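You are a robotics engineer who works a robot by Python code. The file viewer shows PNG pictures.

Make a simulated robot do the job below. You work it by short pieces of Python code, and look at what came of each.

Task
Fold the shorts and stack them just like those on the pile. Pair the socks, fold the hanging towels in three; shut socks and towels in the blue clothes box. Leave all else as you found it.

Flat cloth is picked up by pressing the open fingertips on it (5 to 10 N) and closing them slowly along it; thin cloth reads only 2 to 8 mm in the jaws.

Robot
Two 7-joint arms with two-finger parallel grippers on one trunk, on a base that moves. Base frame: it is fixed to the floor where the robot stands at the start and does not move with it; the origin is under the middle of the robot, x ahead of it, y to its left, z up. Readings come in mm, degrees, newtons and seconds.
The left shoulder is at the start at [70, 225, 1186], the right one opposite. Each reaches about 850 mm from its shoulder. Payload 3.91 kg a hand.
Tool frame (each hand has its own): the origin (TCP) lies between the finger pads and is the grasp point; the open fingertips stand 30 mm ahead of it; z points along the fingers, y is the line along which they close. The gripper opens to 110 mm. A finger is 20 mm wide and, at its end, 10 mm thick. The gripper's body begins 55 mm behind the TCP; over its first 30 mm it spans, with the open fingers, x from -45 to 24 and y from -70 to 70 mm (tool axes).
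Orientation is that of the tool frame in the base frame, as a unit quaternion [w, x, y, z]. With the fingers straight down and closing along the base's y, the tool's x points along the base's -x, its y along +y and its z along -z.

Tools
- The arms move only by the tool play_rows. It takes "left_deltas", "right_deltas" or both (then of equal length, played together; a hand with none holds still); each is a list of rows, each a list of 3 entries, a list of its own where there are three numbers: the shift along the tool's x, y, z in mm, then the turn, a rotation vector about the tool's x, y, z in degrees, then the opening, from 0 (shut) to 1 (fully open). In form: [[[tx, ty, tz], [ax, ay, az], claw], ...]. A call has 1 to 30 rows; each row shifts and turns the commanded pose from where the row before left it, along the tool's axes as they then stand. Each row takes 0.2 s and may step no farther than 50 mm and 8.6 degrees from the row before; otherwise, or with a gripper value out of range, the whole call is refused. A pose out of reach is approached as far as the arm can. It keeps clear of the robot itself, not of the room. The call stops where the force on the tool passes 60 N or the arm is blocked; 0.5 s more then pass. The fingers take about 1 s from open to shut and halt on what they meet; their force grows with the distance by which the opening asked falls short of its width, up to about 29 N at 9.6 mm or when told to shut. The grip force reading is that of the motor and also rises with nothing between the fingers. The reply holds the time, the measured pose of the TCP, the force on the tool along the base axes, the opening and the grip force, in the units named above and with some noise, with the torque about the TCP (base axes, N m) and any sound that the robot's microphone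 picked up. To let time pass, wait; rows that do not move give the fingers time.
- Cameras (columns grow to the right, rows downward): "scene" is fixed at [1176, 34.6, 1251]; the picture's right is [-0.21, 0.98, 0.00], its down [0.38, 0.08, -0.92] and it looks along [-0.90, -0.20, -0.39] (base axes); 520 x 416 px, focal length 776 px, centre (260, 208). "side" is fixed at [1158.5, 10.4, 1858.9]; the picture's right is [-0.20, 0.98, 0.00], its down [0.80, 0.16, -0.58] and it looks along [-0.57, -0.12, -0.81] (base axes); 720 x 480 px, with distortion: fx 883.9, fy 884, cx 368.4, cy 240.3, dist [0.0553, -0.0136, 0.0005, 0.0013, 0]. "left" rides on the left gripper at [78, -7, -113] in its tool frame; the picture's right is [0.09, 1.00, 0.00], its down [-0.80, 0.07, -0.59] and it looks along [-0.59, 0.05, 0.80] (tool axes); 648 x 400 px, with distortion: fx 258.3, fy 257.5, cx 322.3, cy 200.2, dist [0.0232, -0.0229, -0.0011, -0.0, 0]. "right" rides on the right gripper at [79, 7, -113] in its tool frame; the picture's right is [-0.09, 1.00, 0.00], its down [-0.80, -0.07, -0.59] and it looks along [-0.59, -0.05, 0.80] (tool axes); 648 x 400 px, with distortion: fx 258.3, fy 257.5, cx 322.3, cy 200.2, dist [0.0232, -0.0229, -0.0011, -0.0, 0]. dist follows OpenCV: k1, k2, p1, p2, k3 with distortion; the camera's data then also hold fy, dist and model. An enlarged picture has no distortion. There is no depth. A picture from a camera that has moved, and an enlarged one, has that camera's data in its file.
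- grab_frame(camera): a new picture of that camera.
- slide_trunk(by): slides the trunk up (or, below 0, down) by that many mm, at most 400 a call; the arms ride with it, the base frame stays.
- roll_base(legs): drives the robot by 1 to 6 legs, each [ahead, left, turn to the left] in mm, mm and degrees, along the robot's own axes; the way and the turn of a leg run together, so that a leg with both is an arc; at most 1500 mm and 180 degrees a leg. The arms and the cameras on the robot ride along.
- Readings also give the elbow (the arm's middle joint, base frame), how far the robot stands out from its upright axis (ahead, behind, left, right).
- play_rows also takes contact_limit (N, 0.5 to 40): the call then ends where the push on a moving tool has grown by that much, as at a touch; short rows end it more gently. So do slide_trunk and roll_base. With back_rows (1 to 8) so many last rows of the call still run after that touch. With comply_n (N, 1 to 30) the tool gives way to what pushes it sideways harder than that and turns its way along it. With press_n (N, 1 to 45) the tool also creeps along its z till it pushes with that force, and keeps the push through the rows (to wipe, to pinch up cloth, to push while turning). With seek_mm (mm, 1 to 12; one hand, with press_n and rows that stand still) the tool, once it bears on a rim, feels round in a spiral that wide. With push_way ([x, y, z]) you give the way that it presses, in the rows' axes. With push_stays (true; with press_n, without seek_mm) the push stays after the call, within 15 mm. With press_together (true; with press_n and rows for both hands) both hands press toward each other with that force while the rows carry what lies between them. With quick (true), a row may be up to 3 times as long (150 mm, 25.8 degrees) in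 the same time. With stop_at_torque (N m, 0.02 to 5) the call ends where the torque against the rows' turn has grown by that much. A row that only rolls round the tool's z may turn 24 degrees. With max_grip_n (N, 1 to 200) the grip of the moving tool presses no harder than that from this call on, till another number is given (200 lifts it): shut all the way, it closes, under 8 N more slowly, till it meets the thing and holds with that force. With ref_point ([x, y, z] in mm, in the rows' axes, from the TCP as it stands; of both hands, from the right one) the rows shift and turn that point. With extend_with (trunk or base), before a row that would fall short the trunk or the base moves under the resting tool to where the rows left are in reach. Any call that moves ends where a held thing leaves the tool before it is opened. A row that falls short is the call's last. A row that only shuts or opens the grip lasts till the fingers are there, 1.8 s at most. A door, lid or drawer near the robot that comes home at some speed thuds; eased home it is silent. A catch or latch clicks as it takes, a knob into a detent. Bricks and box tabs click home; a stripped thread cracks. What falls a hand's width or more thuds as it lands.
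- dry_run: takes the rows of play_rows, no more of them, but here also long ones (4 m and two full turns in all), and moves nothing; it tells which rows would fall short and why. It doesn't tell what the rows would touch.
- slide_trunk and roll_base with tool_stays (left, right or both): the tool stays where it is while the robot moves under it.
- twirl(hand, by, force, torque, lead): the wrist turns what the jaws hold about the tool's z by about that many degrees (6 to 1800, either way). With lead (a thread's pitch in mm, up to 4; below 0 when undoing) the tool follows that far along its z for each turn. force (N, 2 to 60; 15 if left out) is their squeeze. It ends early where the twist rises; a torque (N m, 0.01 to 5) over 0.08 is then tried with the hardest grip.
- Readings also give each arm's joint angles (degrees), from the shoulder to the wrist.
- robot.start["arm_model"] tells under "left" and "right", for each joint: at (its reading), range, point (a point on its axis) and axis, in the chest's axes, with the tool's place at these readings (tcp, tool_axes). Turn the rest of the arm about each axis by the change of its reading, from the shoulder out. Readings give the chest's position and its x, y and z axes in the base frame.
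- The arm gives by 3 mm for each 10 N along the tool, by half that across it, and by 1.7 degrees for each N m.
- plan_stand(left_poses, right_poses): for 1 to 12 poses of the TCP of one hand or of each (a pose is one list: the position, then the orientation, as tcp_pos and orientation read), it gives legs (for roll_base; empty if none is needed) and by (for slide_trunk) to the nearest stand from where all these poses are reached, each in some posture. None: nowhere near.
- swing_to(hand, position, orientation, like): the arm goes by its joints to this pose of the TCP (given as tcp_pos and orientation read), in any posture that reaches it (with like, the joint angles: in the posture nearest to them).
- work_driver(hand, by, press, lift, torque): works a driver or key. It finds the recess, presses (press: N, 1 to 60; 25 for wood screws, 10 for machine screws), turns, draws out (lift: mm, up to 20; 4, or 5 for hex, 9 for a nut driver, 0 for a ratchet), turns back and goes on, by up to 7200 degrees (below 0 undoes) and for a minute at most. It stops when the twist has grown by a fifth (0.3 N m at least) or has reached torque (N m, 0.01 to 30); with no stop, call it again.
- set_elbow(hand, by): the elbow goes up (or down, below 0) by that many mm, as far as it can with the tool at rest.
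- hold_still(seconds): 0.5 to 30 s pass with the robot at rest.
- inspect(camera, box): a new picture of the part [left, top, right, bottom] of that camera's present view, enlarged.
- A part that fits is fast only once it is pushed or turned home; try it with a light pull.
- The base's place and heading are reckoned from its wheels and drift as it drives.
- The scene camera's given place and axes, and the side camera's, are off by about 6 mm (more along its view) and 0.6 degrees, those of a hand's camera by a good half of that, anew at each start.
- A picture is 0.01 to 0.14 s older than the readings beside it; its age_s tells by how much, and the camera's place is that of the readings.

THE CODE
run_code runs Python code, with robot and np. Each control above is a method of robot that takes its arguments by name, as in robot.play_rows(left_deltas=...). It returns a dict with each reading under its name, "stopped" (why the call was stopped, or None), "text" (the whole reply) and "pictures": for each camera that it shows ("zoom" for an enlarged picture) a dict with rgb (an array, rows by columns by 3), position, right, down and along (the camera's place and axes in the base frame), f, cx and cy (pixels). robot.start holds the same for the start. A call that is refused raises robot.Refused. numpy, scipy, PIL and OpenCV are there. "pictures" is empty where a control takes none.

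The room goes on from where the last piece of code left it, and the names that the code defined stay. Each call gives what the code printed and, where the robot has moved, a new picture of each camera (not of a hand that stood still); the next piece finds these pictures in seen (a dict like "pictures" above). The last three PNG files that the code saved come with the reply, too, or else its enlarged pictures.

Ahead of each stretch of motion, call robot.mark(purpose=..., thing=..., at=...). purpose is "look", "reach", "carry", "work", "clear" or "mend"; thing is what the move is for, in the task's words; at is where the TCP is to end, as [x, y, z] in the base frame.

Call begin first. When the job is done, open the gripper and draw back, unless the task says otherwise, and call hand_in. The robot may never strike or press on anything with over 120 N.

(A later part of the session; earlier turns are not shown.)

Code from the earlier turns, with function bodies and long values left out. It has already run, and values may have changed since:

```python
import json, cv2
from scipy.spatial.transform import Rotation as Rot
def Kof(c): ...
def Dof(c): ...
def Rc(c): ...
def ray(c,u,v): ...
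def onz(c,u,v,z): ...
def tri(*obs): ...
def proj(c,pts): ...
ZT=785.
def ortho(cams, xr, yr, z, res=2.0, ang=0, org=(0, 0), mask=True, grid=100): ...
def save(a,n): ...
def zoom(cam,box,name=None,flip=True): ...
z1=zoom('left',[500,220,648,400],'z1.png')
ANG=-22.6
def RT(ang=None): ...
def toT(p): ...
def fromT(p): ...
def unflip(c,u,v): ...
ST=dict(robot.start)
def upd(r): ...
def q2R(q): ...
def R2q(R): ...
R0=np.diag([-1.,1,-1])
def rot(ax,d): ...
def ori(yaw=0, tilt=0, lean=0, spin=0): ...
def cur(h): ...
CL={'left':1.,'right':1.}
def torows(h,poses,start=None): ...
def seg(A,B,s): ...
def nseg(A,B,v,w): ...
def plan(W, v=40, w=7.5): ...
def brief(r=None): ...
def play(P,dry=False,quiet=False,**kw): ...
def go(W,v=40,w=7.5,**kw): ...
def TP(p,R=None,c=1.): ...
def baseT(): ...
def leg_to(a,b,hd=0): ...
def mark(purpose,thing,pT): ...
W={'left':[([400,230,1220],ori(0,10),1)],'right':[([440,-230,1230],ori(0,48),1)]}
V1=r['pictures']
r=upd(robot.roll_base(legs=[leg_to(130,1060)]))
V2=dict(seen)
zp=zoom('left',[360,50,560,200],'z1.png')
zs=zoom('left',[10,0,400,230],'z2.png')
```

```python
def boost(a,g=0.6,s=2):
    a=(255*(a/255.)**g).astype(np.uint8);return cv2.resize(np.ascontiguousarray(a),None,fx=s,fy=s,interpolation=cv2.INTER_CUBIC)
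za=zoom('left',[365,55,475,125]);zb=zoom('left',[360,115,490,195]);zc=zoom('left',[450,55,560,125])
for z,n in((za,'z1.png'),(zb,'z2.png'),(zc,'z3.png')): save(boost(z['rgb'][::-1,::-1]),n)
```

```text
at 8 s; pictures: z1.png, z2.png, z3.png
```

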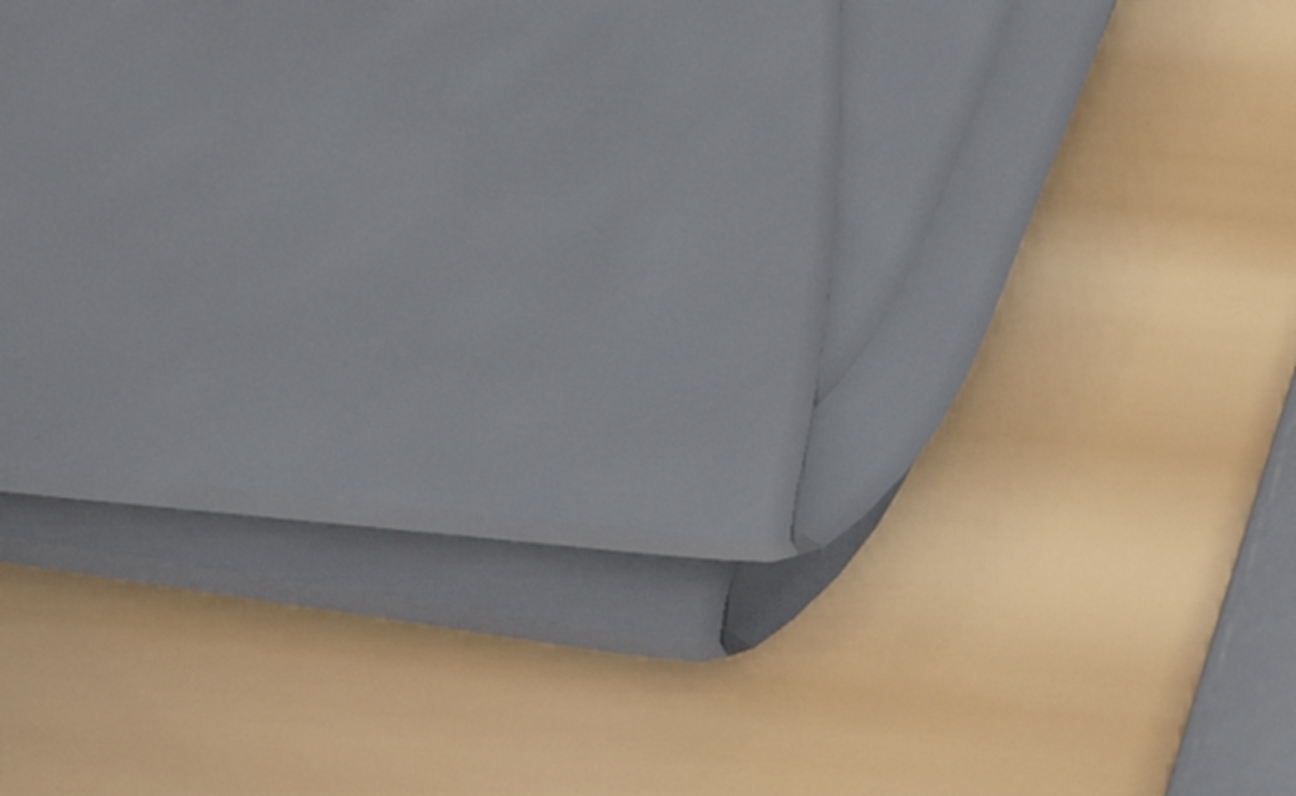

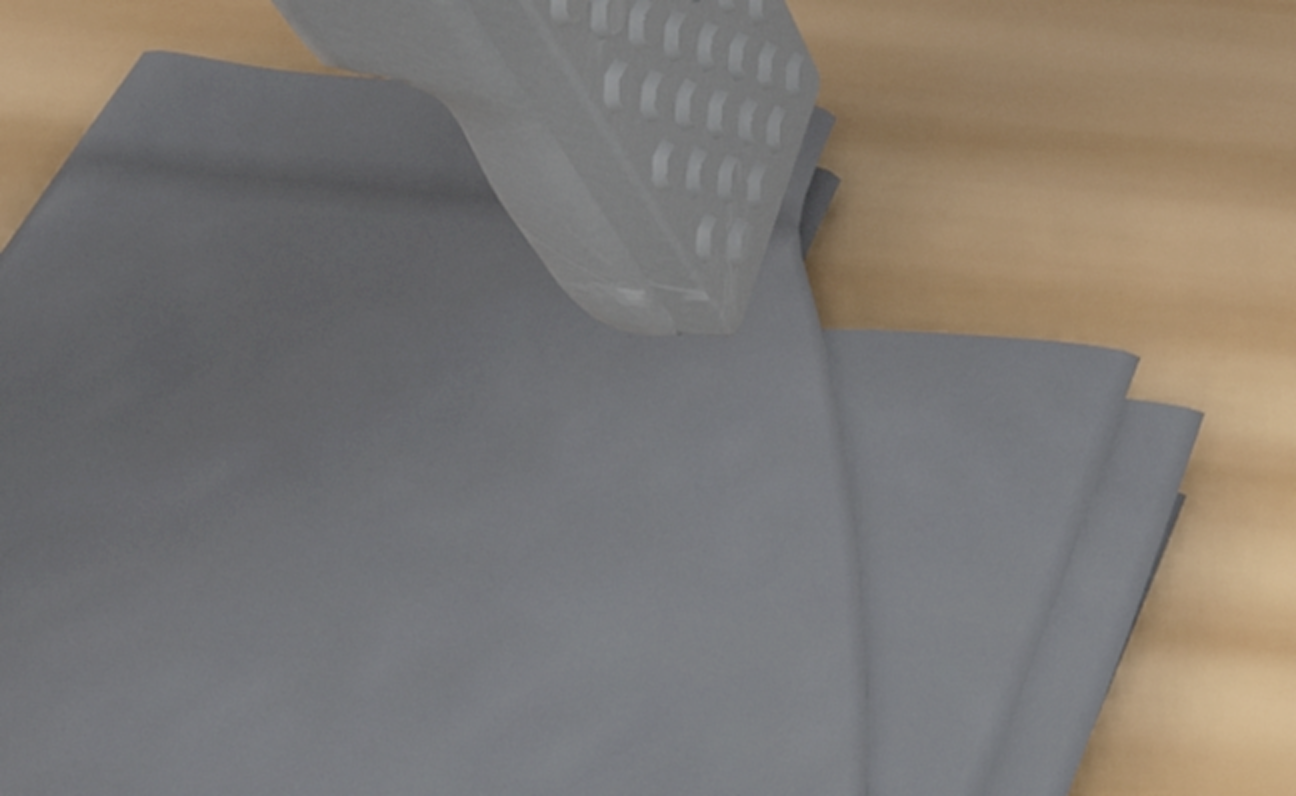

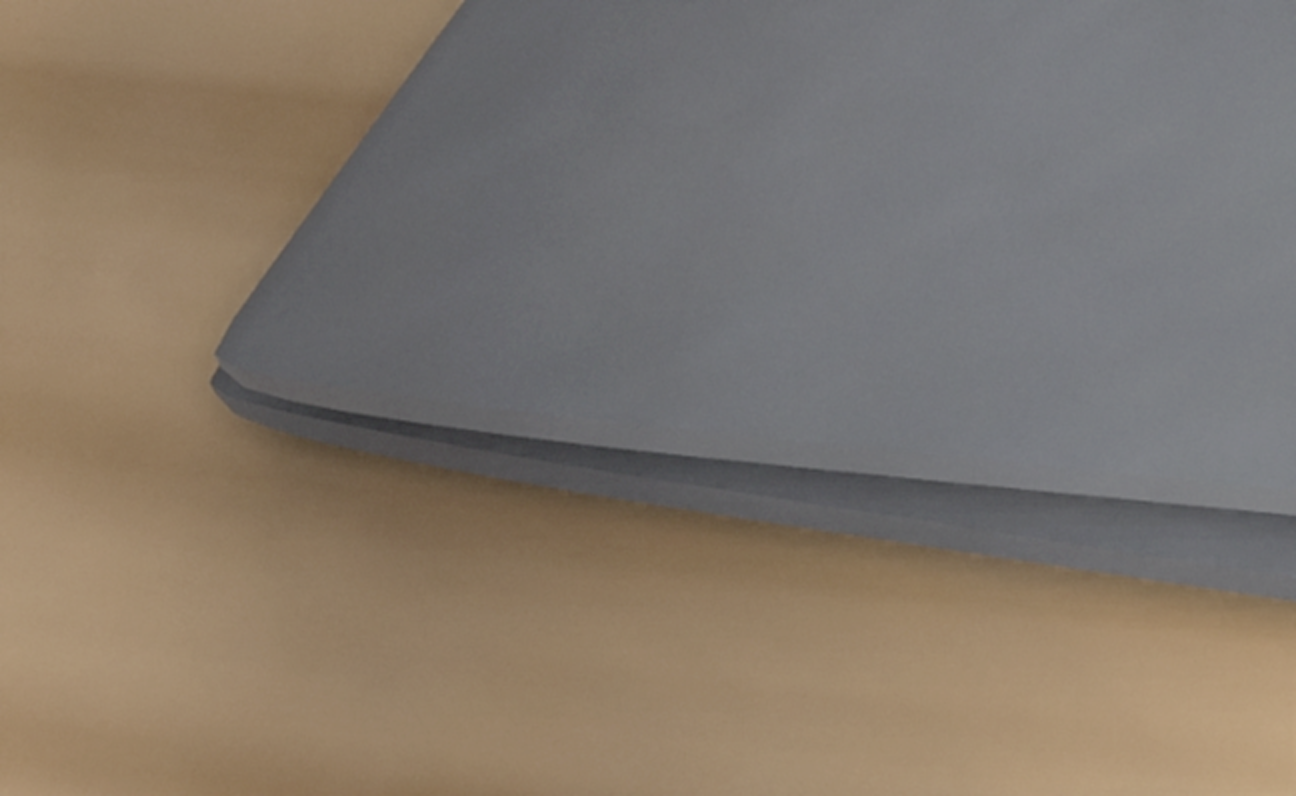

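```python
zr=zoom('right',[185,0,505,190]);save(boost(zr['rgb'][::-1,::-1],0.8),'z1.png')
zl=zoom('left',[0,120,320,320]);save(boost(zl['rgb'][::-1,::-1],0.8),'z2.png')
```

```text
at 8 s; pictures: z1.png, z2.png
```

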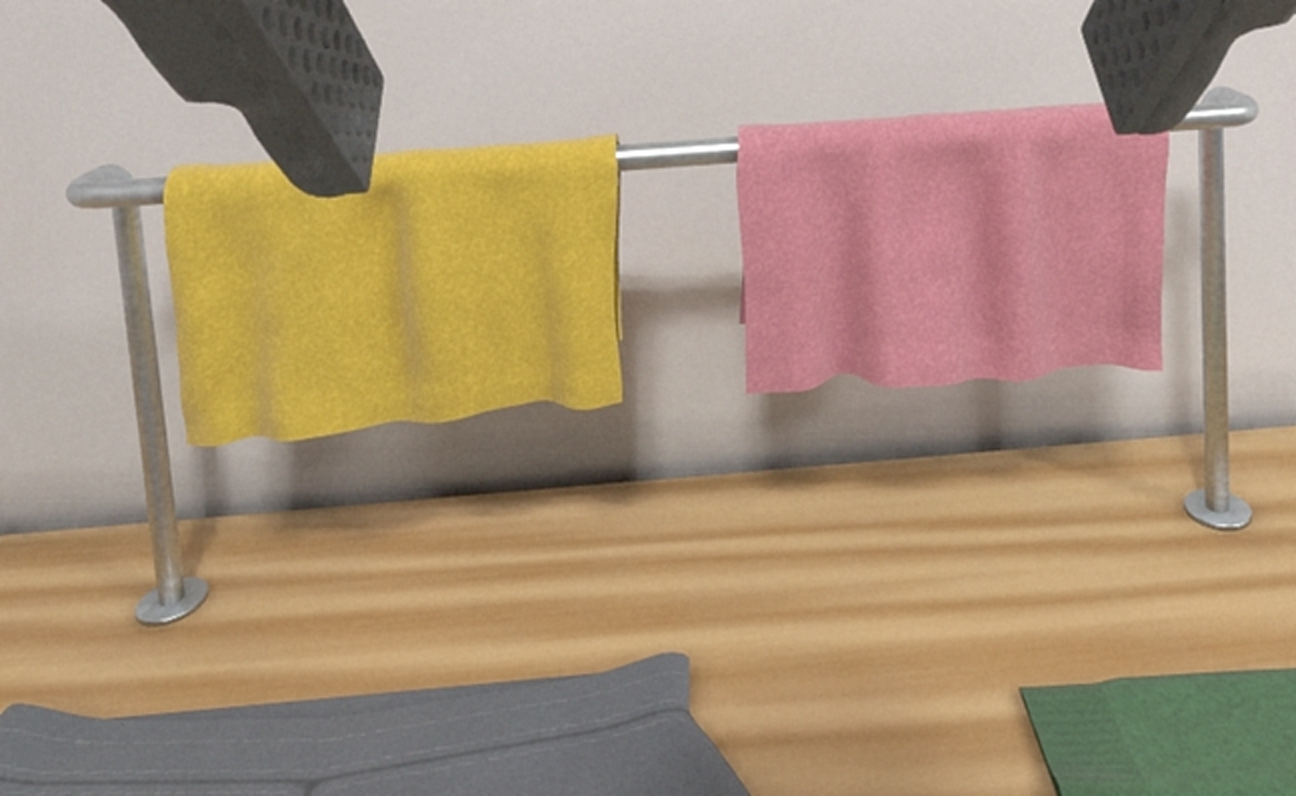

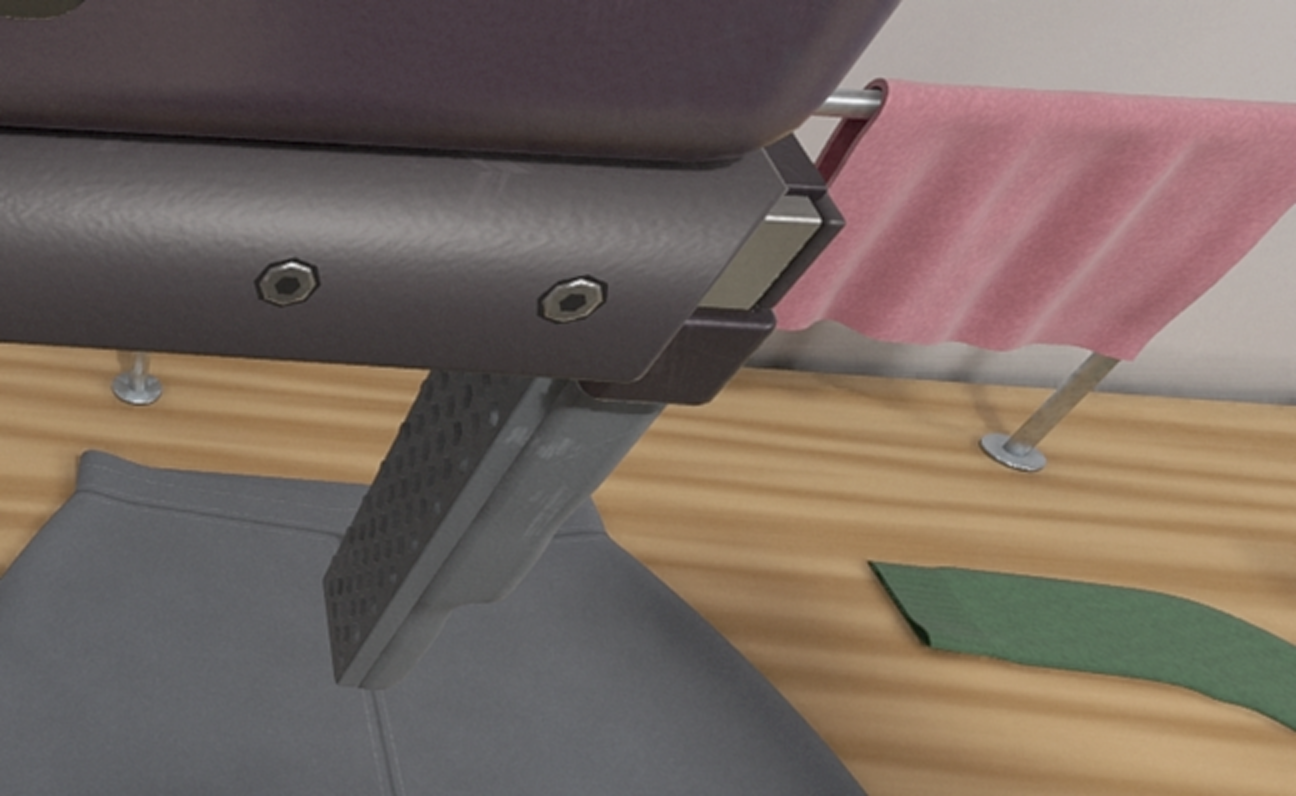

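```python
def U(c,u,v,s=2): 
    h,w=c['rgb'].shape[:2]; return c,w-1-((u+.5)/s-.5),h-1-((v+.5)/s-.5)
def T3(n,*o):
    p,e=tri(*o);print(n,toT(p),e);return toT(p)
T3('footL',U(zr,172,600),U(zl,136,387))
T3('footR',U(zr,1218,509),U(zl,1013,450))
T3('sockcuff',U(zr,1020,688),U(zl,868,562))
T3('waistL',U(zr,12,704),U(zl,86,452))
T3('pink low R',U(zr,1162,369),U(zl,1133,360))
T3('pink top L',U(zr,739,126),U(zl,886,80))
for n,(u,v) in dict(hemL=(27,326),hemLin=(285,358),hemRin=(350,367),hemR=(634,396),crotch=(284,196),waistL=(155,42),bandL=(153,57),notchL=(72,184),notchR=(515,228),bandR=(368,75),seam=(273,140)).items():
    print(n,toT(onz(*U(zs,u,v,1),ZT+3)))
print('waistR',toT(onz(*U(zr,688,655),ZT+3)),toT(onz(*U(zr,689,708),ZT+3)),'mid',toT(onz(*U(zr,315,781),ZT+3)))
# the pile, against the start picture; the drift of the drive is taken from the hem corner
z1b=dict(z1)
dr=onz(*U(zs,27,326,1),ZT+3)-onz(*unflip(z1,102,212),ZT+3);print('drift',toT(dr),toT(onz(*U(zs,285,358,1),ZT+3)-onz(*unflip(z1,215,269),ZT+3)))
z1b['position']=z1['position']+dr
T3('pile top FL',U(zp,104,285,1),unflip(z1b,37,128))
T3('pile top BL',U(zp,286,27,1),unflip(z1b,204,78))
T3('pile top FR',U(zp,467,324,1),unflip(z1b,124,165))
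T3('pile hem R',U(zp,549,107,1),unflip(z1b,257,121))
T3('pile low FR',U(zp,452,349,1),unflip(z1b,126,182))
```

```text
footL [1123.4 1238.4  781. ] [0.1 0.1]
footR [1131.6  510.4  775.3] [2.1 2.1]
sockcuff [985.4 700.1 777.1] [0.4 0.4]
waistL [1021.1 1278.8  794.6] [1.3 1.3]
pink low R [1050.7  584.4  924.1] [0.3 0.3]
pink top L [1066.8  836.6 1092.4] [0.3 0.3]
hemL [ 542.6 1401.8  788. ]
hemLin [ 542.8 1123.   788. ]
hemRin [ 542.1 1056.3  788. ]
hemR [547.6 774.4 788. ]
crotch [ 728.9 1089.   788. ]
waistL [1026.1 1279.2  788. ]
bandL [ 983.8 1281.4  788. ]
notchL [ 714.5 1384.   788. ]
notchR [716.5 792.4 788. ]
bandR [982.8 892.1 788. ]
seam [ 821.1 1088.4  788. ]
waistR [1020.1  888.2  788. ] [980.4 887.6 788. ] mid [ 956.  1083.6  788. ]
drift [ 7.5 23.5  0. ] [10.9 32.6  0. ]
pile top FL [ 615.1 1736.2  810.1] [2.8 2.8]
pile top BL [ 880.3 1744.8  805.5] [0.7 0.7]
pile top FR [ 616.2 1463.9  808.6] [1.9 1.9]
pile hem R [ 810.4 1454.   805.5] [0.1 0.1]
pile low FR [ 604.6 1476.3  786. ] [0.8 0.8]
at 8 s; pictures: none, as the robot has not moved
```

```python
from scipy.optimize import least_squares
AM=robot.start['arm_model']
def rv(ax,t):
    K=np.array([[0,-ax[2],ax[1]],[ax[2],0,-ax[0]],[-ax[1],ax[0],0]]);return np.eye(3)+np.sin(t)*K+(1-np.cos(t))*K@K
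MM={h:dict(at=np.array(m['at']),rng=np.array(m['range']),pt=np.array(m['point']),ax=np.array(m['axis'])/np.linalg.norm(m['axis'],axis=1)[:,None],tcp=np.array(m['tcp']),R=np.array(m['tool_axes']).T) for h,m in AM.items()}
def fk(h,q,jac=False):
    m=MM[h];R=np.eye(3);t=np.zeros(3);P=[];A=[]
    for i in range(7):
        P.append(R@m['pt'][i]+t);A.append(R@m['ax'][i])
        Ri=rv(m['ax'][i],np.radians(q[i]-m['at'][i]));t=t+R@(m['pt'][i]-Ri@m['pt'][i]);R=R@Ri
    p=R@m['tcp']+t;P=np.array(P);A=np.array(A)
    if jac: return p,R@m['R'],P,np.vstack([np.cross(A,p-P).T,A.T])
    return p,R@m['R'],P
CA=np.array(ST['chest axes']).T
for h in('left','right'):
    p,R,P=fk(h,ST[h+'_joint angles']);print(toT(CA@p+ST['chest position']),toT(cur(h)[0]),toT(CA@P[3]+ST['chest position']),toT(ST[h+'_elbow']),np.degrees(Rot.from_matrix((CA@R).T@cur(h)[1]).magnitude()))
def ik(h,p,R,q0,it=60,mid=0.0):
    m=MM[h];q=np.array(q0,float);lo,hi=m['rng'].T
    for k in range(it):
        pp,RR,P,J=fk(h,q,True);e=np.r_[p-pp,200*Rot.from_matrix(R@RR.T).as_rotvec()]
        if np.linalg.norm(e)<0.5 and (k>8 or not mid): break
        J=J.copy();J[3:]*=200;n=np.linalg.norm(e)
        if n>60:e*=60/n
        w=np.ones(7)
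        for _ in range(3):
            Jw=J*w;Ji=Jw.T@np.linalg.inv(Jw@Jw.T+100*np.eye(6));dq=np.degrees(Ji@e)*w
            if mid and k<it-15:
                g=-mid*((q-(lo+hi)/2)/((hi-lo)/2))**5;dq+=w*((np.eye(7)-Ji@Jw)@g)
            bad=((q+dq<lo)|(q+dq>hi))&(w>0)
            if not bad.any():break
            w[bad]=0
        q=np.clip(q+dq,lo,hi)
    pp,RR,P=fk(h,q);return q,np.linalg.norm(np.r_[p-pp,200*Rot.from_matrix(R@RR.T).as_rotvec()]),P
def chest(a,b,hd,z): 
    Rr=rot('z',hd);return np.array([a,b,z])+Rr@[4,0,0],Rr
def track(h,poses,stand,q0=None,mid=4):
    c,Rr=chest(*stand);q=np.array(ST[h+'_joint angles'] if q0 is None else q0,float);out=[]
    for p,R in poses:
        q,e,P=ik(h,Rr.T@(np.array(p,float)-c),Rr.T@R,q,mid=mid);lo,hi=MM[h]['rng'].T
        out.append(dict(q=q,e=e,P=P@Rr.T+c,m=np.minimum(q-lo,hi-q)[:6].min(),p=np.array(p,float),R=R))
    return out
def segd(a,b,c,d):
    s=np.linspace(0,1,9)[:,None];X=a+(b-a)*s;Y=c+(d-c)*s;return np.linalg.norm(X[:,None]-Y[None],axis=2).min()
def caps(o):
    P=o['P'];R=o['R'];p=o['p']
    return [(P[1],P[3],55),(P[3],P[5],50),(P[5],p-R[:,2]*85,50),(p-R[:,2]*80+R[:,1]*45,p-R[:,2]*80-R[:,1]*45,38),(p-R[:,2]*60,p+R[:,2]*25,20),(p+R@[78,0,-113],p+R@[78,0,-125],25)]
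def clear(o1,o2): return min(segd(a,b,c,d)-r-s for a,b,r in caps(o1) for c,d,s in caps(o2))
print(np.linalg.norm(np.diff(MM['left']['pt'],axis=0),axis=1),np.linalg.norm(MM['left']['tcp']-MM['left']['pt'][5]))
```

```text
[ 531.  1307.  1217.7] [ 536.  1305.5 1215.7] [ 254.  1485.8 1417.6] [ 256.7 1485.8 1417. ] 0.24940972251270882
[ 570.6  851.7 1233.3] [ 575.3  850.1 1230.9] [ 200.   620.9 1379.5] [ 202.1  620.3 1379. ] 0.1438864431078898
[ 70.   89.9 211.  285.7  74.9  55. ] 190.0027368223942
at 8 s; pictures: none, as the robot has not moved
```

```python
import itertools,time
ZT=780.
def foldpath(a,d,tilt,spin,lean_end=35,n=6,bc=1088):
    out=[]
    for t in np.linspace(0,1,n+1):
        R=ori(0,0,0,0);R=rot('x',lean_end*t)@rot('y',-tilt)@rot('z',spin)@R0
        tip=np.array([a,bc+d*np.cos(np.pi*t),ZT+0.9*d*np.sin(np.pi*t)])
        out.append((tip-R[:,2]*30,R))
    return out
res=[];t0=time.time()
for far in('right','left'):
  near='left' if far=='right' else 'right'
  for a,b,hd,z in itertools.product([250,330],[850,950,1050,1150,1250],([15,30,45] if far=='right' else [-15,-30,-45]),[1090,1180]):
    for tilt in (0,20):
        F=track(far,foldpath(1000,165,tilt,0),(a,b,hd,z))
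        ef=max(o['e'] for o in F)
        if ef>2: continue
        N=track(near,foldpath(565,285,0,0),(a,b,hd,z));en=max(o['e'] for o in N)
        if en>2: continue
        res.append((far,a,b,hd,z,tilt,round(min(o['m'] for o in F)),round(min(o['m'] for o in N)),round(min(clear(x,y) for x,y in zip(F,N)))))
print(time.time()-t0)
for r_ in res:print(r_)
```

```text
19.50463342666626
at 8 s; pictures: none, as the robot has not moved
```

```python
def show(F,n=''):
    print(n,'err',np.round([o['e'] for o in F]),'marg',np.round([o['m'] for o in F]));print('    ',F[0]['q'],F[-1]['q'])
for st in [(330,1000,30,1100),(330,1100,30,1100),(330,1100,15,1100)]:
    show(track('right',foldpath(1000,165,20,0),st),f'R {st}');show(track('left',foldpath(565,285,0,0),st),'L')
for st in [(330,1100,-20,1100),(330,1200,-30,1100)]:
    show(track('left',foldpath(1000,165,20,0),st),f'L {st}');show(track('right',foldpath(565,285,0,0),st),'R')
```

```text
R (330, 1000, 30, 1100) err [165. 113.  48.   0.   0.   0.   0.] marg [ 8.  8.  8. 13. 20. 23. 20.]
     [-56.6 139.2  40.  101.5 -30.8  -1.7 170.5] [-46.1  96.   24.1 100.3 -28.8   9.  143.6]
L err [  0.   0.   0.   0.  71. 186. 219.] marg [11.  9.  6.  5.  6.  6.  4.]
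     [ 123.3   43.9 -135.9  123.5  -59.9    8.5  132.3] [ 65.6 -17.5 -93.4 100.8 -79.7 -23.9 170.9]
R (330, 1100, 30, 1100) err [91. 40.  0.  0.  0.  0.  0.] marg [ 4.  4. 10. 24. 21. 17. 26.]
     [-56.2 142.8  35.6  98.  -36.8   1.5 171.3] [-27.2  71.3  28.   91.4 -58.3   7.6 116.4]
L err [  0.   0.  27.  33. 123. 242. 337.] marg [14. 11. 14.  0.  0.  0.  0.]
     [ 120.5   29.3 -128.4  130.   -56.8    7.1  153.7] [170.  -23.  -83.5 106.1 -35.7  38.4 164.9]
R (330, 1100, 15, 1100) err [160. 111.  50.   0.   0.   0.   0.] marg [ 2.  2.  2.  6. 10.  9.  3.]
     [-64.5 142.8  50.1 101.3 -31.8  -4.1 163.5] [-62.9 117.1  31.4  87.8 -15.9  23.  147.2]
L err [  0.  21.  53.  65. 110. 234. 224.] marg [2. 2. 8. 0. 0. 0. 0.]
     [ 122.1   53.  -132.3  141.5  -65.9    0.1  156.5] [ 52.5 -23.  -86.4  83.5 -81.7 -37.6 165.8]
L (330, 1100, -20, 1100) err [  0.   0.   0.   0.   0.  73. 117.] marg [ 9. 13.  3.  0.  0.  0.  0.]
     [ 116.8   52.  -137.6   92.9  -53.    -2.1  148.7] [  97.6  -15.7 -144.5   33.2  -84.    27.   147.7]
R err [506. 309. 207. 122.   0.   0.   0.] marg [ 1.  0.  0.  0.  6.  9. 10.]
     [-27.3 137.3  80.3 143.4 -64.9  49.9 162.8] [-56.4 105.6  36.8 123.3 -52.8  28.1 117.5]
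L (330, 1200, -30, 1100) err [  0.   0.   0.   0.  21.  84. 129.] marg [9. 9. 1. 0. 0. 0. 0.]
     [ 118.3   53.7 -138.1   97.   -56.9   -5.4  159.8] [  98.4  -11.1 -140.7   35.3  -83.9   22.1  154. ]
R err [396. 306. 165.  17.   0.   0.   0.] marg [ 0.  0.  3.  2. 16. 19.  7.]
     [-35.  137.2  83.  144.  -51.6  42.7 171.3] [-59.1 126.1  33.4 102.4 -46.2  45.  107.9]
at 8 s; pictures: none, as the robot has not moved
```

```python
QR=np.array([-30,110,30,100,-45,10,-20.]);QL=np.array([120,40,-130,110,-60,10,130.])
for hd,z in[(30,1120),(45,1120),(45,1200),(60,1120)]:
  for b in (800,900,1000,1100):
    st=(320,b,hd,z)
    F=track('right',foldpath(990,165,25,180),st,QR);N=track('left',foldpath(565,285,0,0),st,QL)
    print(st,'R',np.round([o['e'] for o in F]).astype(int),np.round([o['m'] for o in F]).astype(int),'L',np.round([o['e'] for o in N]).astype(int),np.round([o['m'] for o in N]).astype(int),'clr',round(min(clear(x,y) for x,y in zip(F,N))))
```

```text
(320, 800, 30, 1120) R [303 248 173  94  28   0   0] [2 2 2 2 2 6 1] L [  0   0   0   0   0  66 116] [13  0  0  3  3  3  3] clr 66
(320, 900, 30, 1120) R [225 169  97   9   0   0   0] [ 2  2  2  0  8 11  5] L [  0   0   0   0  33 117 164] [16  2  3  5  0  0  0] clr 1
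(320, 1000, 30, 1120) R [153  97  29   0   0   0   0] [ 2  2  2 11 25 31 24] L [  0   0   0   8  72 188 208] [19  6  4  5  0  3  0] clr -31
(320, 1100, 30, 1120) R [92 36  0  0  0  0  0] [ 3  3  8 27 26 17 26] L [  0   0   7  24 144 245 270] [18  9  6  5  4  5  5] clr -64
(320, 800, 45, 1120) R [236 180 108   0   0   0   0] [10 10 10  0 18 23 16] L [  0   0   0   0   0 105 146] [16  9  3  4  6  8  0] clr 33
(320, 900, 45, 1120) R [167 111  43   0   0   0   0] [11 11 11 17 30 19 31] L [  0   0   0   0  21 134 177] [21  9  5  5  0  0  0] clr -52
(320, 1000, 45, 1120) R [59  0  0  0  0  0  0] [ 1  0 15 23 26 26 34] L [  0   0   0   0 111 224 242] [22 10  6  5  7  7  7] clr -87
(320, 1100, 45, 1120) R [0 0 0 0 0 0 0] [ 3 14 25 20 24 22 29] L [  0   0   0  54 168 276 368] [21 10  6  6  6  6  5] clr -93
(320, 800, 45, 1200) R [220 158  82   0   0   0   0] [ 1  1  1  0  9 10  0] L [  0   0   0   0   0  92 132] [16 14  5  5  3  3  3] clr 67
(320, 900, 45, 1200) R [160  97  23   0   0   0   0] [ 3  3  3 13 26 33 33] L [  0   0   0   0  65 157 181] [19 13  6  6  0  1  1] clr 31
(320, 1000, 45, 1200) R [114  51   0   0   0   0   0] [ 6  6 11 32 29 33 44] L [  0   0   0   0 114 204 222] [22 12  7  2  2  2  2] clr -44
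(320, 1100, 45, 1200) R [44  0  0  0  0  0  0] [ 1  8 28 29 26 30 43] L [  0   0   0  63 173 257 185] [24 11  6  1  1  1  1] clr -79
(320, 800, 60, 1120) R [142  87   0   0   0   0   0] [11 11  2 21 17 27 30] L [  0   0   0   0  18 120 171] [14 12  6  5  4  4  4] clr -29
(320, 900, 60, 1120) R [56  0  0  0  0  0  0] [ 6  2 18 18 24 20 27] L [  0   0   0   0  62 171 260] [22 12  7  6  1  1  1] clr -90
(320, 1000, 60, 1120) R [0 0 0 0 0 0 0] [ 5 20 18 23 12 10 18] L [  0   0   0   0  80 188 283] [22 12  7  0  0  0  0] clr -91
(320, 1100, 60, 1120) R [0 0 0 0 0 0 0] [20 16 22 13  3  2  7] L [  0   0   0  80 190 295 377] [19 11  4  4  4  4  4] clr -86
at 8 s; pictures: none, as the robot has not moved
```

```python
def ev(st,sl,tilt=25,ntilt=0,nspin=0):
    F=track('right',foldpath(990,165,tilt,180,n=6)[sl],st,QR);N=track('left',foldpath(565,285,ntilt,nspin)[sl],st,QL)
    return (round(max(o['e'] for o in F)),round(min(o['m'] for o in F)),round(max(o['e'] for o in N)),round(min(o['m'] for o in N)),round(min(clear(x,y) for x,y in zip(F,N))))
z=1186
print('first')
for a,b,hd in itertools.product([270,330],[1100,1200,1300],[25,35,45,55]):
    e=ev((a,b,hd,z),slice(0,3))
    if e[0]<30 and e[2]<30: print(a,b,hd,e)
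print('second')
for a,b,hd in itertools.product([210,270,330],[500,600,700,800],[25,40,55]):
    e=ev((a,b,hd,z),slice(4,7))
    if e[0]<30 and e[2]<30: print(a,b,hd,e)
```

```text
first
270 1100 55 (0, 0, 9, 1, 76)
330 1100 55 (0, 1, 0, 5, 56)
second
at 8 s; pictures: none, as the robot has not moved
```

```python
rng=np.random.default_rng(0)
def ikm(h,p,R,n=6):
    best=None;lo,hi=MM[h]['rng'].T
    seeds=[QL if h=='left' else QR]+[np.r_[(QL if h=='left' else QR)[:6]+rng.normal(0,25,6),rng.uniform(-150,150)].clip(lo,hi) for _ in range(n)]
    for s in seeds:
        q,e,P=ik(h,np.array(p,float),R,s,mid=4);m=np.minimum(q-lo,hi-q)[:6].min()
        sc=e if e>1 else -m
        if best is None or sc<best[0]: best=(sc,q,P)
        if sc<-12:break
    return best
for h,sp,dz in(('left',-60,-380),('left',-60,-250),('right',100,-380)):
    print(h,'spin',sp,'dz',dz,'(negative = margin in deg)')
    ys=list(range(600,-301,-100)) if h=='left' else list(range(300,-601,-100));print('     ',' '.join(f'{y:5d}' for y in ys))
    for x in(700,600,500,400,300,200):
        print(f'{x:5d}',' '.join(f'{ikm(h,[x,y,dz],ori(spin=sp),3)[0]:5.0f}' for y in ys))
```

```text
left spin -60 dz -380 (negative = margin in deg)
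        600   500   400   300   200   100     0  -100  -200  -300
  700    91    56    44    25    23    46    55    83   121   172
  600    34    -3   -13   -20   -13   -14    -9    32    74   120
  500   -13    -7   -12   -17   -16   -19   -22    -8    38    93
  400   -13   -16   -20   -20   -15   -20   -25   -12    18    73
  300   -15   -12   -15   -16   -13   -18   -24   -13    19    74
  200   -15   -19   -11    -1    -0    -6   -18    -8    35    76
left spin -60 dz -250 (negative = margin in deg)
        600   500   400   300   200   100     0  -100  -200  -300
  700    85    59    33    21    20    28    41    70   113   174
  600    29    -5   -12   -10   -14   -17   -13    27    68   126
  500    -7    -9    -8   -13   -18   -20   -20    -9    30    94
  400    -0    -1    -2   -10   -16   -19   -20   -16     8    83
  300    -1   -15    -4    -1    -2    -8   -20   -16    11    82
  200   -11   -15    10    70    69    33    -7   -10    30    86
right spin 100 dz -380 (negative = margin in deg)
        300   200   100     0  -100  -200  -300  -400  -500  -600
  700   197   359   288   237   189   136   117   115   126   139
  600   126    76   234   181   125    86    58    72    58    92
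  500   378   284   222   136    95    37     4    -2    -1    40
  400    85   264   207   122    60    17    -6   -11   -13   -12
  300    62   260    -1   -10    50    -5   -13   -23    -4   -29
  200    65   263    -4   115    -6    20    -2    -9   -25   -33
at 8 s; pictures: none, as the robot has not moved
```

```python
SEED={'left':[[120,40,-130,110,-60,10],[60,60,-60,90,-60,10],[30,80,-30,100,-60,0],[90,10,-90,70,-70,20]],'right':[[120,40,130,110,-60,10],[60,60,60,90,-60,10],[30,80,30,100,-60,0],[90,10,90,70,-70,20],[-20,120,30,100,-60,20]]}
def ikm(h,p,R,full=False):
    best=None;lo,hi=MM[h]['rng'].T
    for s in SEED[h]:
        s=np.r_[s,0.];_,R_,_=fk(h,s)
        c=[(Rot.from_matrix(fk(h,np.r_[s[:6],j])[1].T@R).magnitude(),j) for j in range(-160,161,40)];s[6]=min(c)[1]
        q,e,P=ik(h,np.array(p,float),R,s,mid=4);m=np.minimum(q-lo,hi-q)[:6].min()
        sc=e if e>1 else -m
        if best is None or sc<best[0]: best=(sc,q,P)
        if sc<-15 and not full:break
    return best
for h,sp,dz in(('right',100,-380),):
    ys=list(range(300,-601,-100));print('     ',' '.join(f'{y:5d}' for y in ys))
    for x in(700,600,500,400,300,200):
        print(f'{x:5d}',' '.join(f'{ikm(h,[x,y,dz],ori(spin=sp))[0]:5.0f}' for y in ys))
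for p in([500,0,-380],[500,200,-380],[350,-80,-380],[500,400,-380],[600,200,-380]):
    a=ikm('left',p,ori(spin=-60),True);b=ikm('right',np.array(p)*[1,-1,1],ori(spin=60),True);print(p,a[1],a[2][3],'|',b[1],b[2][3])
```

```text
300   200   100     0  -100  -200  -300  -400  -500  -600
  700   162   128   103    53    33    22    27    43    69    95
  600   121    67    37    -6    -3    -2    -3    -6     3    41
  500   162    46    -4    66    79    30    -1    -1    -2    -3
  400   343   168   132   143    73    33    -8   -13   -16    -9
  300   257   304   195   131    -6    -2   -14    -7   -32   -32
  200   282   273   188    -3    -5    22    -2   -10   -17   -22
[500, 0, -380] [  93.4    2.5 -120.    73.2  -62.2   11.7  102.7] [365.9 222.4   9.2] | [ 90.8 -22.5 146.3  46.1  66.   31.1 172. ] [ 347.1 -118.6  -11.1]
[500, 200, -380] [  98.5   33.  -126.    89.7  -58.9    7.4   86.4] [324.7 376.4  27.8] | [106.7 -22.4 145.1  85.   49.9  20.2 149.3] [ 339.9 -119.8   67. ]
[350, -80, -380] [  92.5   -5.7 -115.    92.8  -64.7    1.5  128.3] [362.2 178.7   5.9] | [  85.3   -2.4 -107.6   91.7  -72.6   -5.   124. ] [ 363.1 -191.9  -28.8]
[500, 400, -380] [  87.8   57.5 -109.8   78.3  -68.7    3.2   51.5] [242.  469.6 -13. ] | [109.3   1.4 146.   85.1  34.7  23.6 121.5] [ 353.5 -241.8   85.4]
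[600, 200, -380] [  93.4   17.8 -127.6   58.   -59.7   21.4   74.8] [356.1 303.4   6.4] | [100.7 -18.4 145.9  63.2  44.4  30.8 157.5] [ 351.6 -139.2   39.1]
at 8 s; pictures: none, as the robot has not moved
```

```python
SEED['left']=SEED['right']=[[95,20,-120,85,-60,10],[60,60,-70,90,-60,10],[120,40,-130,110,-60,10],[30,80,-30,100,-60,0]]
def trackm(h,poses,st):
    c,Rr=chest(*st);p,R=poses[0];q0=ikm(h,Rr.T@(np.array(p)-c),Rr.T@R)[1];return track(h,poses,st,q0)
def ev(st,sl,tilt=25,ntilt=0,nspin=0,le=35):
    F=trackm('right',foldpath(990,165,tilt,180,le)[sl],st);N=trackm('left',foldpath(565,285,ntilt,nspin,le)[sl],st)
    return (round(max(o['e'] for o in F)),round(min(o['m'] for o in F)),round(max(o['e'] for o in N)),round(min(o['m'] for o in N)),round(min(clear(x,y) for x,y in zip(F,N))))
z=1186
print('first')
for a,b,hd in itertools.product([270,330],[1000,1100,1200],[25,35,45]):
    e=ev((a,b,hd,z),slice(0,3))
    if e[0]<30 and e[2]<30: print(a,b,hd,e)
print('second')
for a,b,hd in itertools.product([210,270,330],[500,600,700],[25,40,55]):
    e=ev((a,b,hd,z),slice(4,7))
    if e[0]<60 and e[2]<60: print(a,b,hd,e)
```

```text
first
270 1000 25 (6, 10, 0, 3, 153)
270 1000 35 (0, 15, 0, 5, 217)
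270 1000 45 (0, 11, 0, 6, 202)
270 1100 25 (0, 24, 12, 0, 181)
270 1100 35 (0, 23, 0, 5, 149)
270 1100 45 (0, 14, 0, 5, 111)
270 1200 35 (0, 23, 11, 1, 70)
330 1000 25 (0, 1, 0, 5, 228)
330 1000 35 (0, 19, 0, 5, 228)
330 1000 45 (0, 18, 0, 6, 193)
330 1100 35 (0, 20, 14, 2, 137)
330 1100 45 (0, 9, 0, 6, 94)
second
210 500 55 (33, 10, 38, 1, 72)
210 600 40 (15, 13, 39, 0, 42)
210 700 25 (9, 11, 44, 0, -8)
270 500 40 (55, 0, 0, 4, 50)
270 500 55 (0, 12, 34, 5, 144)
270 600 25 (26, 4, 46, 5, 30)
270 600 40 (0, 24, 45, 6, 121)
330 500 40 (10, 9, 0, 5, 87)
330 500 55 (0, 27, 24, 4, 181)
330 600 25 (0, 4, 52, 5, 91)
330 600 40 (0, 30, 30, 2, 152)
at 8 s; pictures: none, as the robot has not moved
```

```python
def tipP(tip,R): return (np.array(tip,float)-R[:,2]*30,R)
def oriF(lean=0,tilt=0,spin=0): return rot('x',lean)@rot('y',-tilt)@rot('z',spin)@R0
def chk(S1,phi,z,lw=140,le=25):
    t=np.tan(np.radians(phi/2));ac=1000+lw/t;lh=(ac-565)*t;C=np.array([ac,1088,0]);Q=rot('z',phi)
    S2=C+Q@(np.array([S1[0],S1[1],0])-C);S2=(S2[0],S2[1],S1[2]+phi,z);S1=(*S1,z)
    R1=[tipP([1000,1253,ZT],oriF(0,25,180)),tipP([1000,1088+lw,ZT+85],oriF(5,25,180-phi/2))]
    L1=[tipP([565,1373,ZT],oriF()),tipP([565,1088+lh,ZT+205],oriF(5,0,-phi/2))]
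    R2=[(C+Q@(R1[1][0]-C),Q@R1[1][1]),tipP([1000,930,ZT+10],oriF(le,25,180))]
    L2=[(C+Q@(L1[1][0]-C),Q@L1[1][1]),tipP([565,810,ZT+10],oriF(le))]
    o=[]
    for R_,L_,S in((R1,L1,S1),(R2,L2,S2)):
        F=trackm('right',R_,S);N=trackm('left',L_,S)
        o.append((round(max(o['e'] for o in F)),round(min(o['m'] for o in F)),round(max(o['e'] for o in N)),round(min(o['m'] for o in N)),round(min(clear(x,y) for x,y in zip(F,N)))))
    print(np.round(S1),phi,np.round(S2),round(lh),o);return F,N
for S1,phi in[((290,970,38),10),((270,970,35),10),((260,980,32),14),((280,940,38),10),((250,950,36),14)]:
    for z in(1186,1250): F,N=chk(S1,phi,z)
print(N[0]['q'],N[1]['q'])
```

```text
[ 290  970   38 1186] 10 [ 346.  571.   48. 1186.] 178 [(0, 12, 0, 5, 214), (0, 22, 0, 3, 194)]
[ 290  970   38 1250] 10 [ 346.  571.   48. 1250.] 178 [(0, 13, 0, 6, 205), (0, 28, 0, 3, 211)]
[ 270  970   35 1186] 10 [ 326.  567.   45. 1186.] 178 [(0, 14, 0, 4, 188), (0, 24, 0, 5, 188)]
[ 270  970   35 1250] 10 [ 326.  567.   45. 1250.] 178 [(28, 7, 0, 6, 186), (0, 26, 0, 5, 178)]
[ 260  980   32 1186] 14 [ 342.  528.   46. 1186.] 193 [(5, 12, 0, 4, 172), (0, 24, 0, 10, 176)]
[ 260  980   32 1250] 14 [ 342.  528.   46. 1250.] 193 [(50, 13, 0, 6, 156), (0, 18, 0, 9, 175)]
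[ 280  940   38 1186] 10 [ 341.  539.   48. 1186.] 178 [(0, 13, 0, 5, 196), (0, 23, 0, 8, 195)]
[ 280  940   38 1250] 10 [ 341.  539.   48. 1250.] 178 [(39, 10, 0, 7, 150), (0, 25, 0, 8, 185)]
[ 250  950   36 1186] 14 [ 340.  497.   50. 1186.] 193 [(28, 6, 0, 5, 188), (0, 16, 0, 11, 181)]
[ 250  950   36 1250] 14 [ 340.  497.   50. 1250.] 193 [(35, 12, 0, 3, 178), (0, 13, 0, 11, 168)]
[ 117.4   20.1 -117.6  106.3  -70.1   16.7  129.9] [  89.5   -9.9 -128.5   96.3  -73.1  -18.   149. ]
at 8 s; pictures: none, as the robot has not moved
```

```python
S1=(275,960,36)
def viaStand(pose,S):
    # the pose that, from the present stand, rides to `pose` (table frame) at stand S
    (a,b),hd=baseT();p,R=pose;Q=rot('z',hd-S[2]);return np.array([a,b,0])+Q@(p-np.array([S[0],S[1],0])),Q@R
def like(h,pose):
    (a,b),hd=baseT();c,Rr=chest(a,b,hd,ST['chest position'][2]);return ikm(h,Rr.T@(pose[0]-c),Rr.T@pose[1],True)
preR=tipP([940,1220,ZT+160],oriF(0,25,180));preL=tipP([565,1360,ZT+160],oriF())
pR=viaStand(preR,S1);pL=viaStand(preL,S1);k=like('right',pR);print(pR[0],pL[0],k[0],k[1])
mark('reach','shorts (waist corner)',pR[0])
r=upd(robot.swing_to(hand='right',position=fromT(pR[0]).tolist(),orientation=R2q(RT()@pR[1]),like=k[1].tolist()));brief(r)
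mark('reach','shorts (hem corner)',pL[0])
r=go({'left':[TP(*pL,0.36)],'right':[TP(*pR,0.36)]})
```

```text
[814.4 909.7 967.2] [ 600.2 1233.7  970. ] -16.569576216040915 [ 109.3    9.6 -127.8   59.7  -67.4    8.8   -3.5]
t=14.2 stopped=None base=[535.4, 942.4, -21.9] chestz=1185.8 out=[730.0, 260.0, 490.0, 350.0]
 left: T[ 536.5 1307.5 1215.3] z[ 17.   0. -99.] x[-99.  -1. -17.] F[ 0.7 -1.3  0.8] open 109.9 grip 0.1 J[170.2, 40.8, -131.7, 113.3, -84.1, 48.2, 145.8] elb[ 255.4 1486.3 1417. ]
 right: T[814.3 910.  966.5] z[ 35. -24. -91.] x[ 74. -52.  42.] F[ 0.1  1.1 -1.1] open 109.9 grip 0.1 J[109.6, 11.7, -124.8, 62.9, -69.3, 5.6, -3.0] elb[ 493.1  808.6 1275. ]
t=16.7 stopped=None base=[535.4, 942.4, -22.0] chestz=1186.2 out=[710.0, 260.0, 450.0, 350.0]
 left: T[ 599.7 1233.7  969.5] z[   0.    0. -100.] x[-82.  58.   0.] F[ 0.4 -1.4 -0.3] open 39.1 grip 0.0 J[126.0, 32.2, -126.5, 109.0, -65.5, 23.0, 126.3] elb[ 421.4 1449.2 1331. ]
 right: T[815.5 909.4 967.2] z[ 34. -25. -91.] x[ 74. -52.  42.] F[-0.2  0.9 -0.9] open 39.7 grip 0.0 J[109.6, 11.5, -124.9, 62.4, -69.6, 6.0, -3.3] elb[ 493.3  810.8 1275. ]
  > left joints allow a turn about the tool's z of: [300.0, -50.0]
  > right joints allow a turn about the tool's z of: [180.0, -180.0]
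at 17 s; pictures: scene, right, left, side
```

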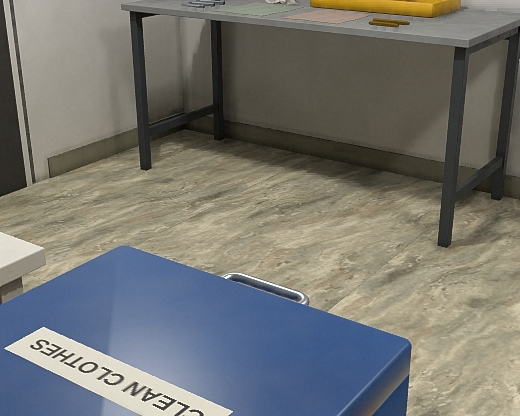

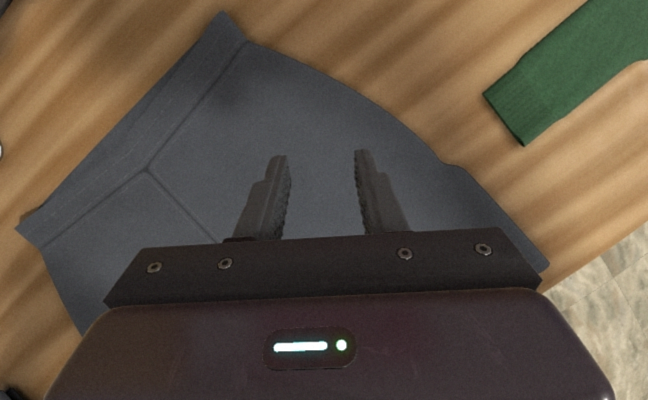

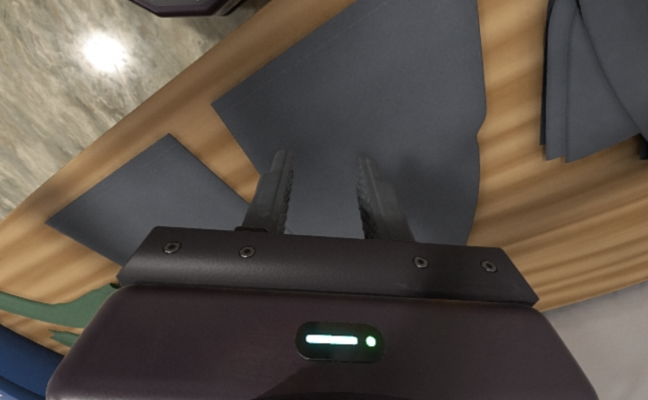

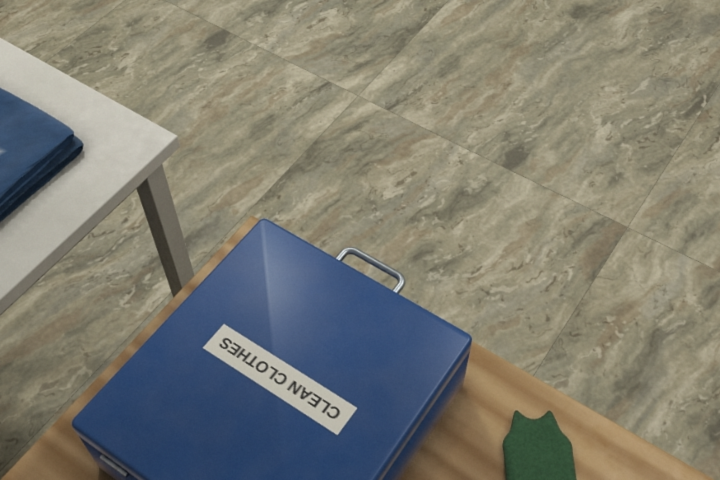

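```python
V3=dict(seen)
T3('hemLin',(V3['left'],211,105),U(zs,285,358,1))
T3('hemRin',(V3['left'],169,133),U(zs,350,367,1))
T3('hemR',(V3['left'],46,222),(V3['right'],551,263))
T3('waistR',(V3['right'],222,10),U(zr,684,654))
T3('waistL',(V3['right'],15,227),U(zl,86,452))
T3('cuff',(V3['right'],482,94),U(zl,868,562))
T3('pile hem',(V3['left'],566,163),U(zp,549,107,1))
T3('pile hem2',(V3['left'],546,160),U(zp,565,123,1))
mark('reach','shorts',preR[0])
r=upd(robot.roll_base(legs=[leg_to(*S1)]));brief(r);print(baseT())
```

```text
hemLin [ 544.1 1121.3  785. ] [0.9 0.9]
hemRin [ 543.1 1055.2  786.7] [0.8 0.8]
hemR [543.6 771.8 788.5] [3.4 3.4]
waistR [1018.5  889.7  790.3] [0.7 0.7]
waistL [1020.6 1278.9  793.2] [0. 0.]
cuff [815.7 845.2 948.9] [34.2 34.2]
pile hem [ 818.  1457.   795.6] [0.2 0.2]
pile hem2 [ 807.7 1439.9  787.6] [0.6 0.6]
t=19.2 stopped=None base=[631.7, 777.2, 13.9] chestz=1186.2 out=[710.0, 260.0, 450.0, 350.0]
 left: T[ 562.6 1359.4  969.5] z[   0.   -0. -100.] x[-100.   -1.   -0.] F[-0.   0.1  0.2] open 39.1 grip 0.0 J[126.0, 32.2, -126.5, 108.9, -65.5, 23.1, 126.3] elb[ 291.9 1430.  1331. ]
 right: T[ 927.2 1222.9  966.6] z[ 42.  -0. -91.] x[91.  1. 42.] F[-0.8  1.  -0.6] open 39.7 grip 0.1 J[109.6, 11.4, -124.9, 62.3, -69.6, 6.0, -3.4] elb[ 722.9  954.1 1275. ]
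(array([284.5, 960.3]), 36.5)
at 19 s; pictures: scene, right, left, side
```

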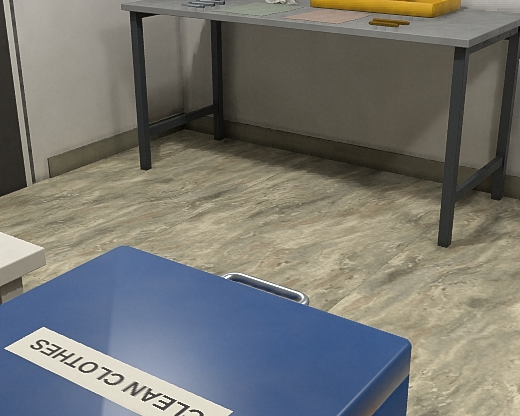

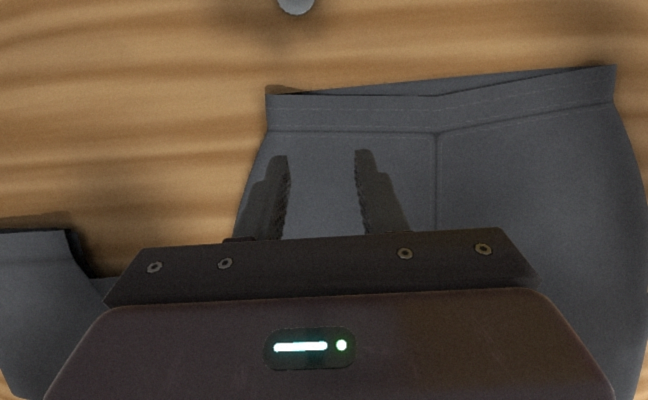

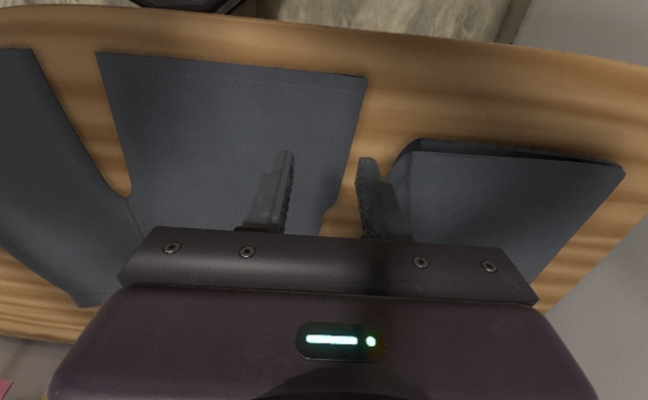

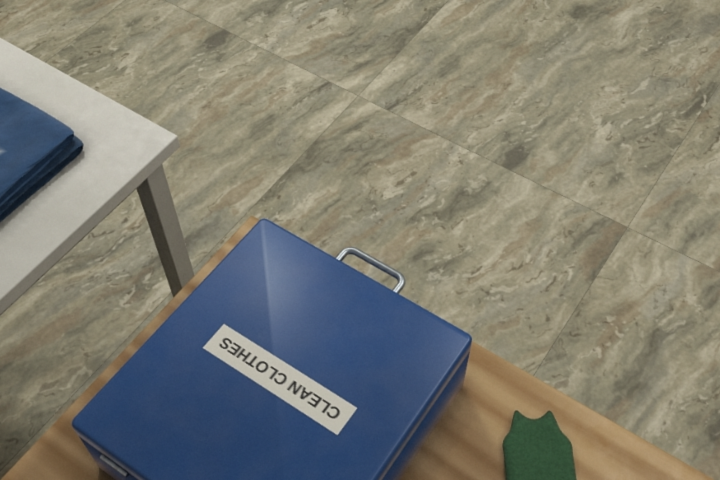

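```python
V4=dict(seen)
def PZ(n,c,u,v,z): p=toT(onz(c,u,v,z));print(n,p);return p
PZ('hemL',V4['left'],367,76,786);PZ('hemLin',V4['left'],95,52,786);PZ('hemRin',V4['left'],32,49,786);PZ('crotch',V4['left'],127,198,786)
PZ('waistL',V4['right'],266,94,793);PZ('bandL',V4['right'],267,131,790);PZ('waistR',V4['right'],616,65,791);PZ('mid',V4['right'],438,133,788)
z=zoom('right',[230,60,460,170]);save(boost(z['rgb']),'z1.png')
z=zoom('left',[290,50,440,170]);save(boost(z['rgb'][::-1,::-1]),'z2.png')
```

```text
hemL [ 536.7 1402.8  786. ]
hemLin [ 541.3 1126.5  786. ]
hemRin [ 542.2 1059.6  786. ]
crotch [ 727.  1096.9  786. ]
waistL [1014.8 1286.8  793. ]
bandL [ 974.6 1291.2  790. ]
waistR [1017.4  898.4  791. ]
mid [ 957.4 1092.3  788. ]
at 19 s; pictures: z1.png, z2.png
```

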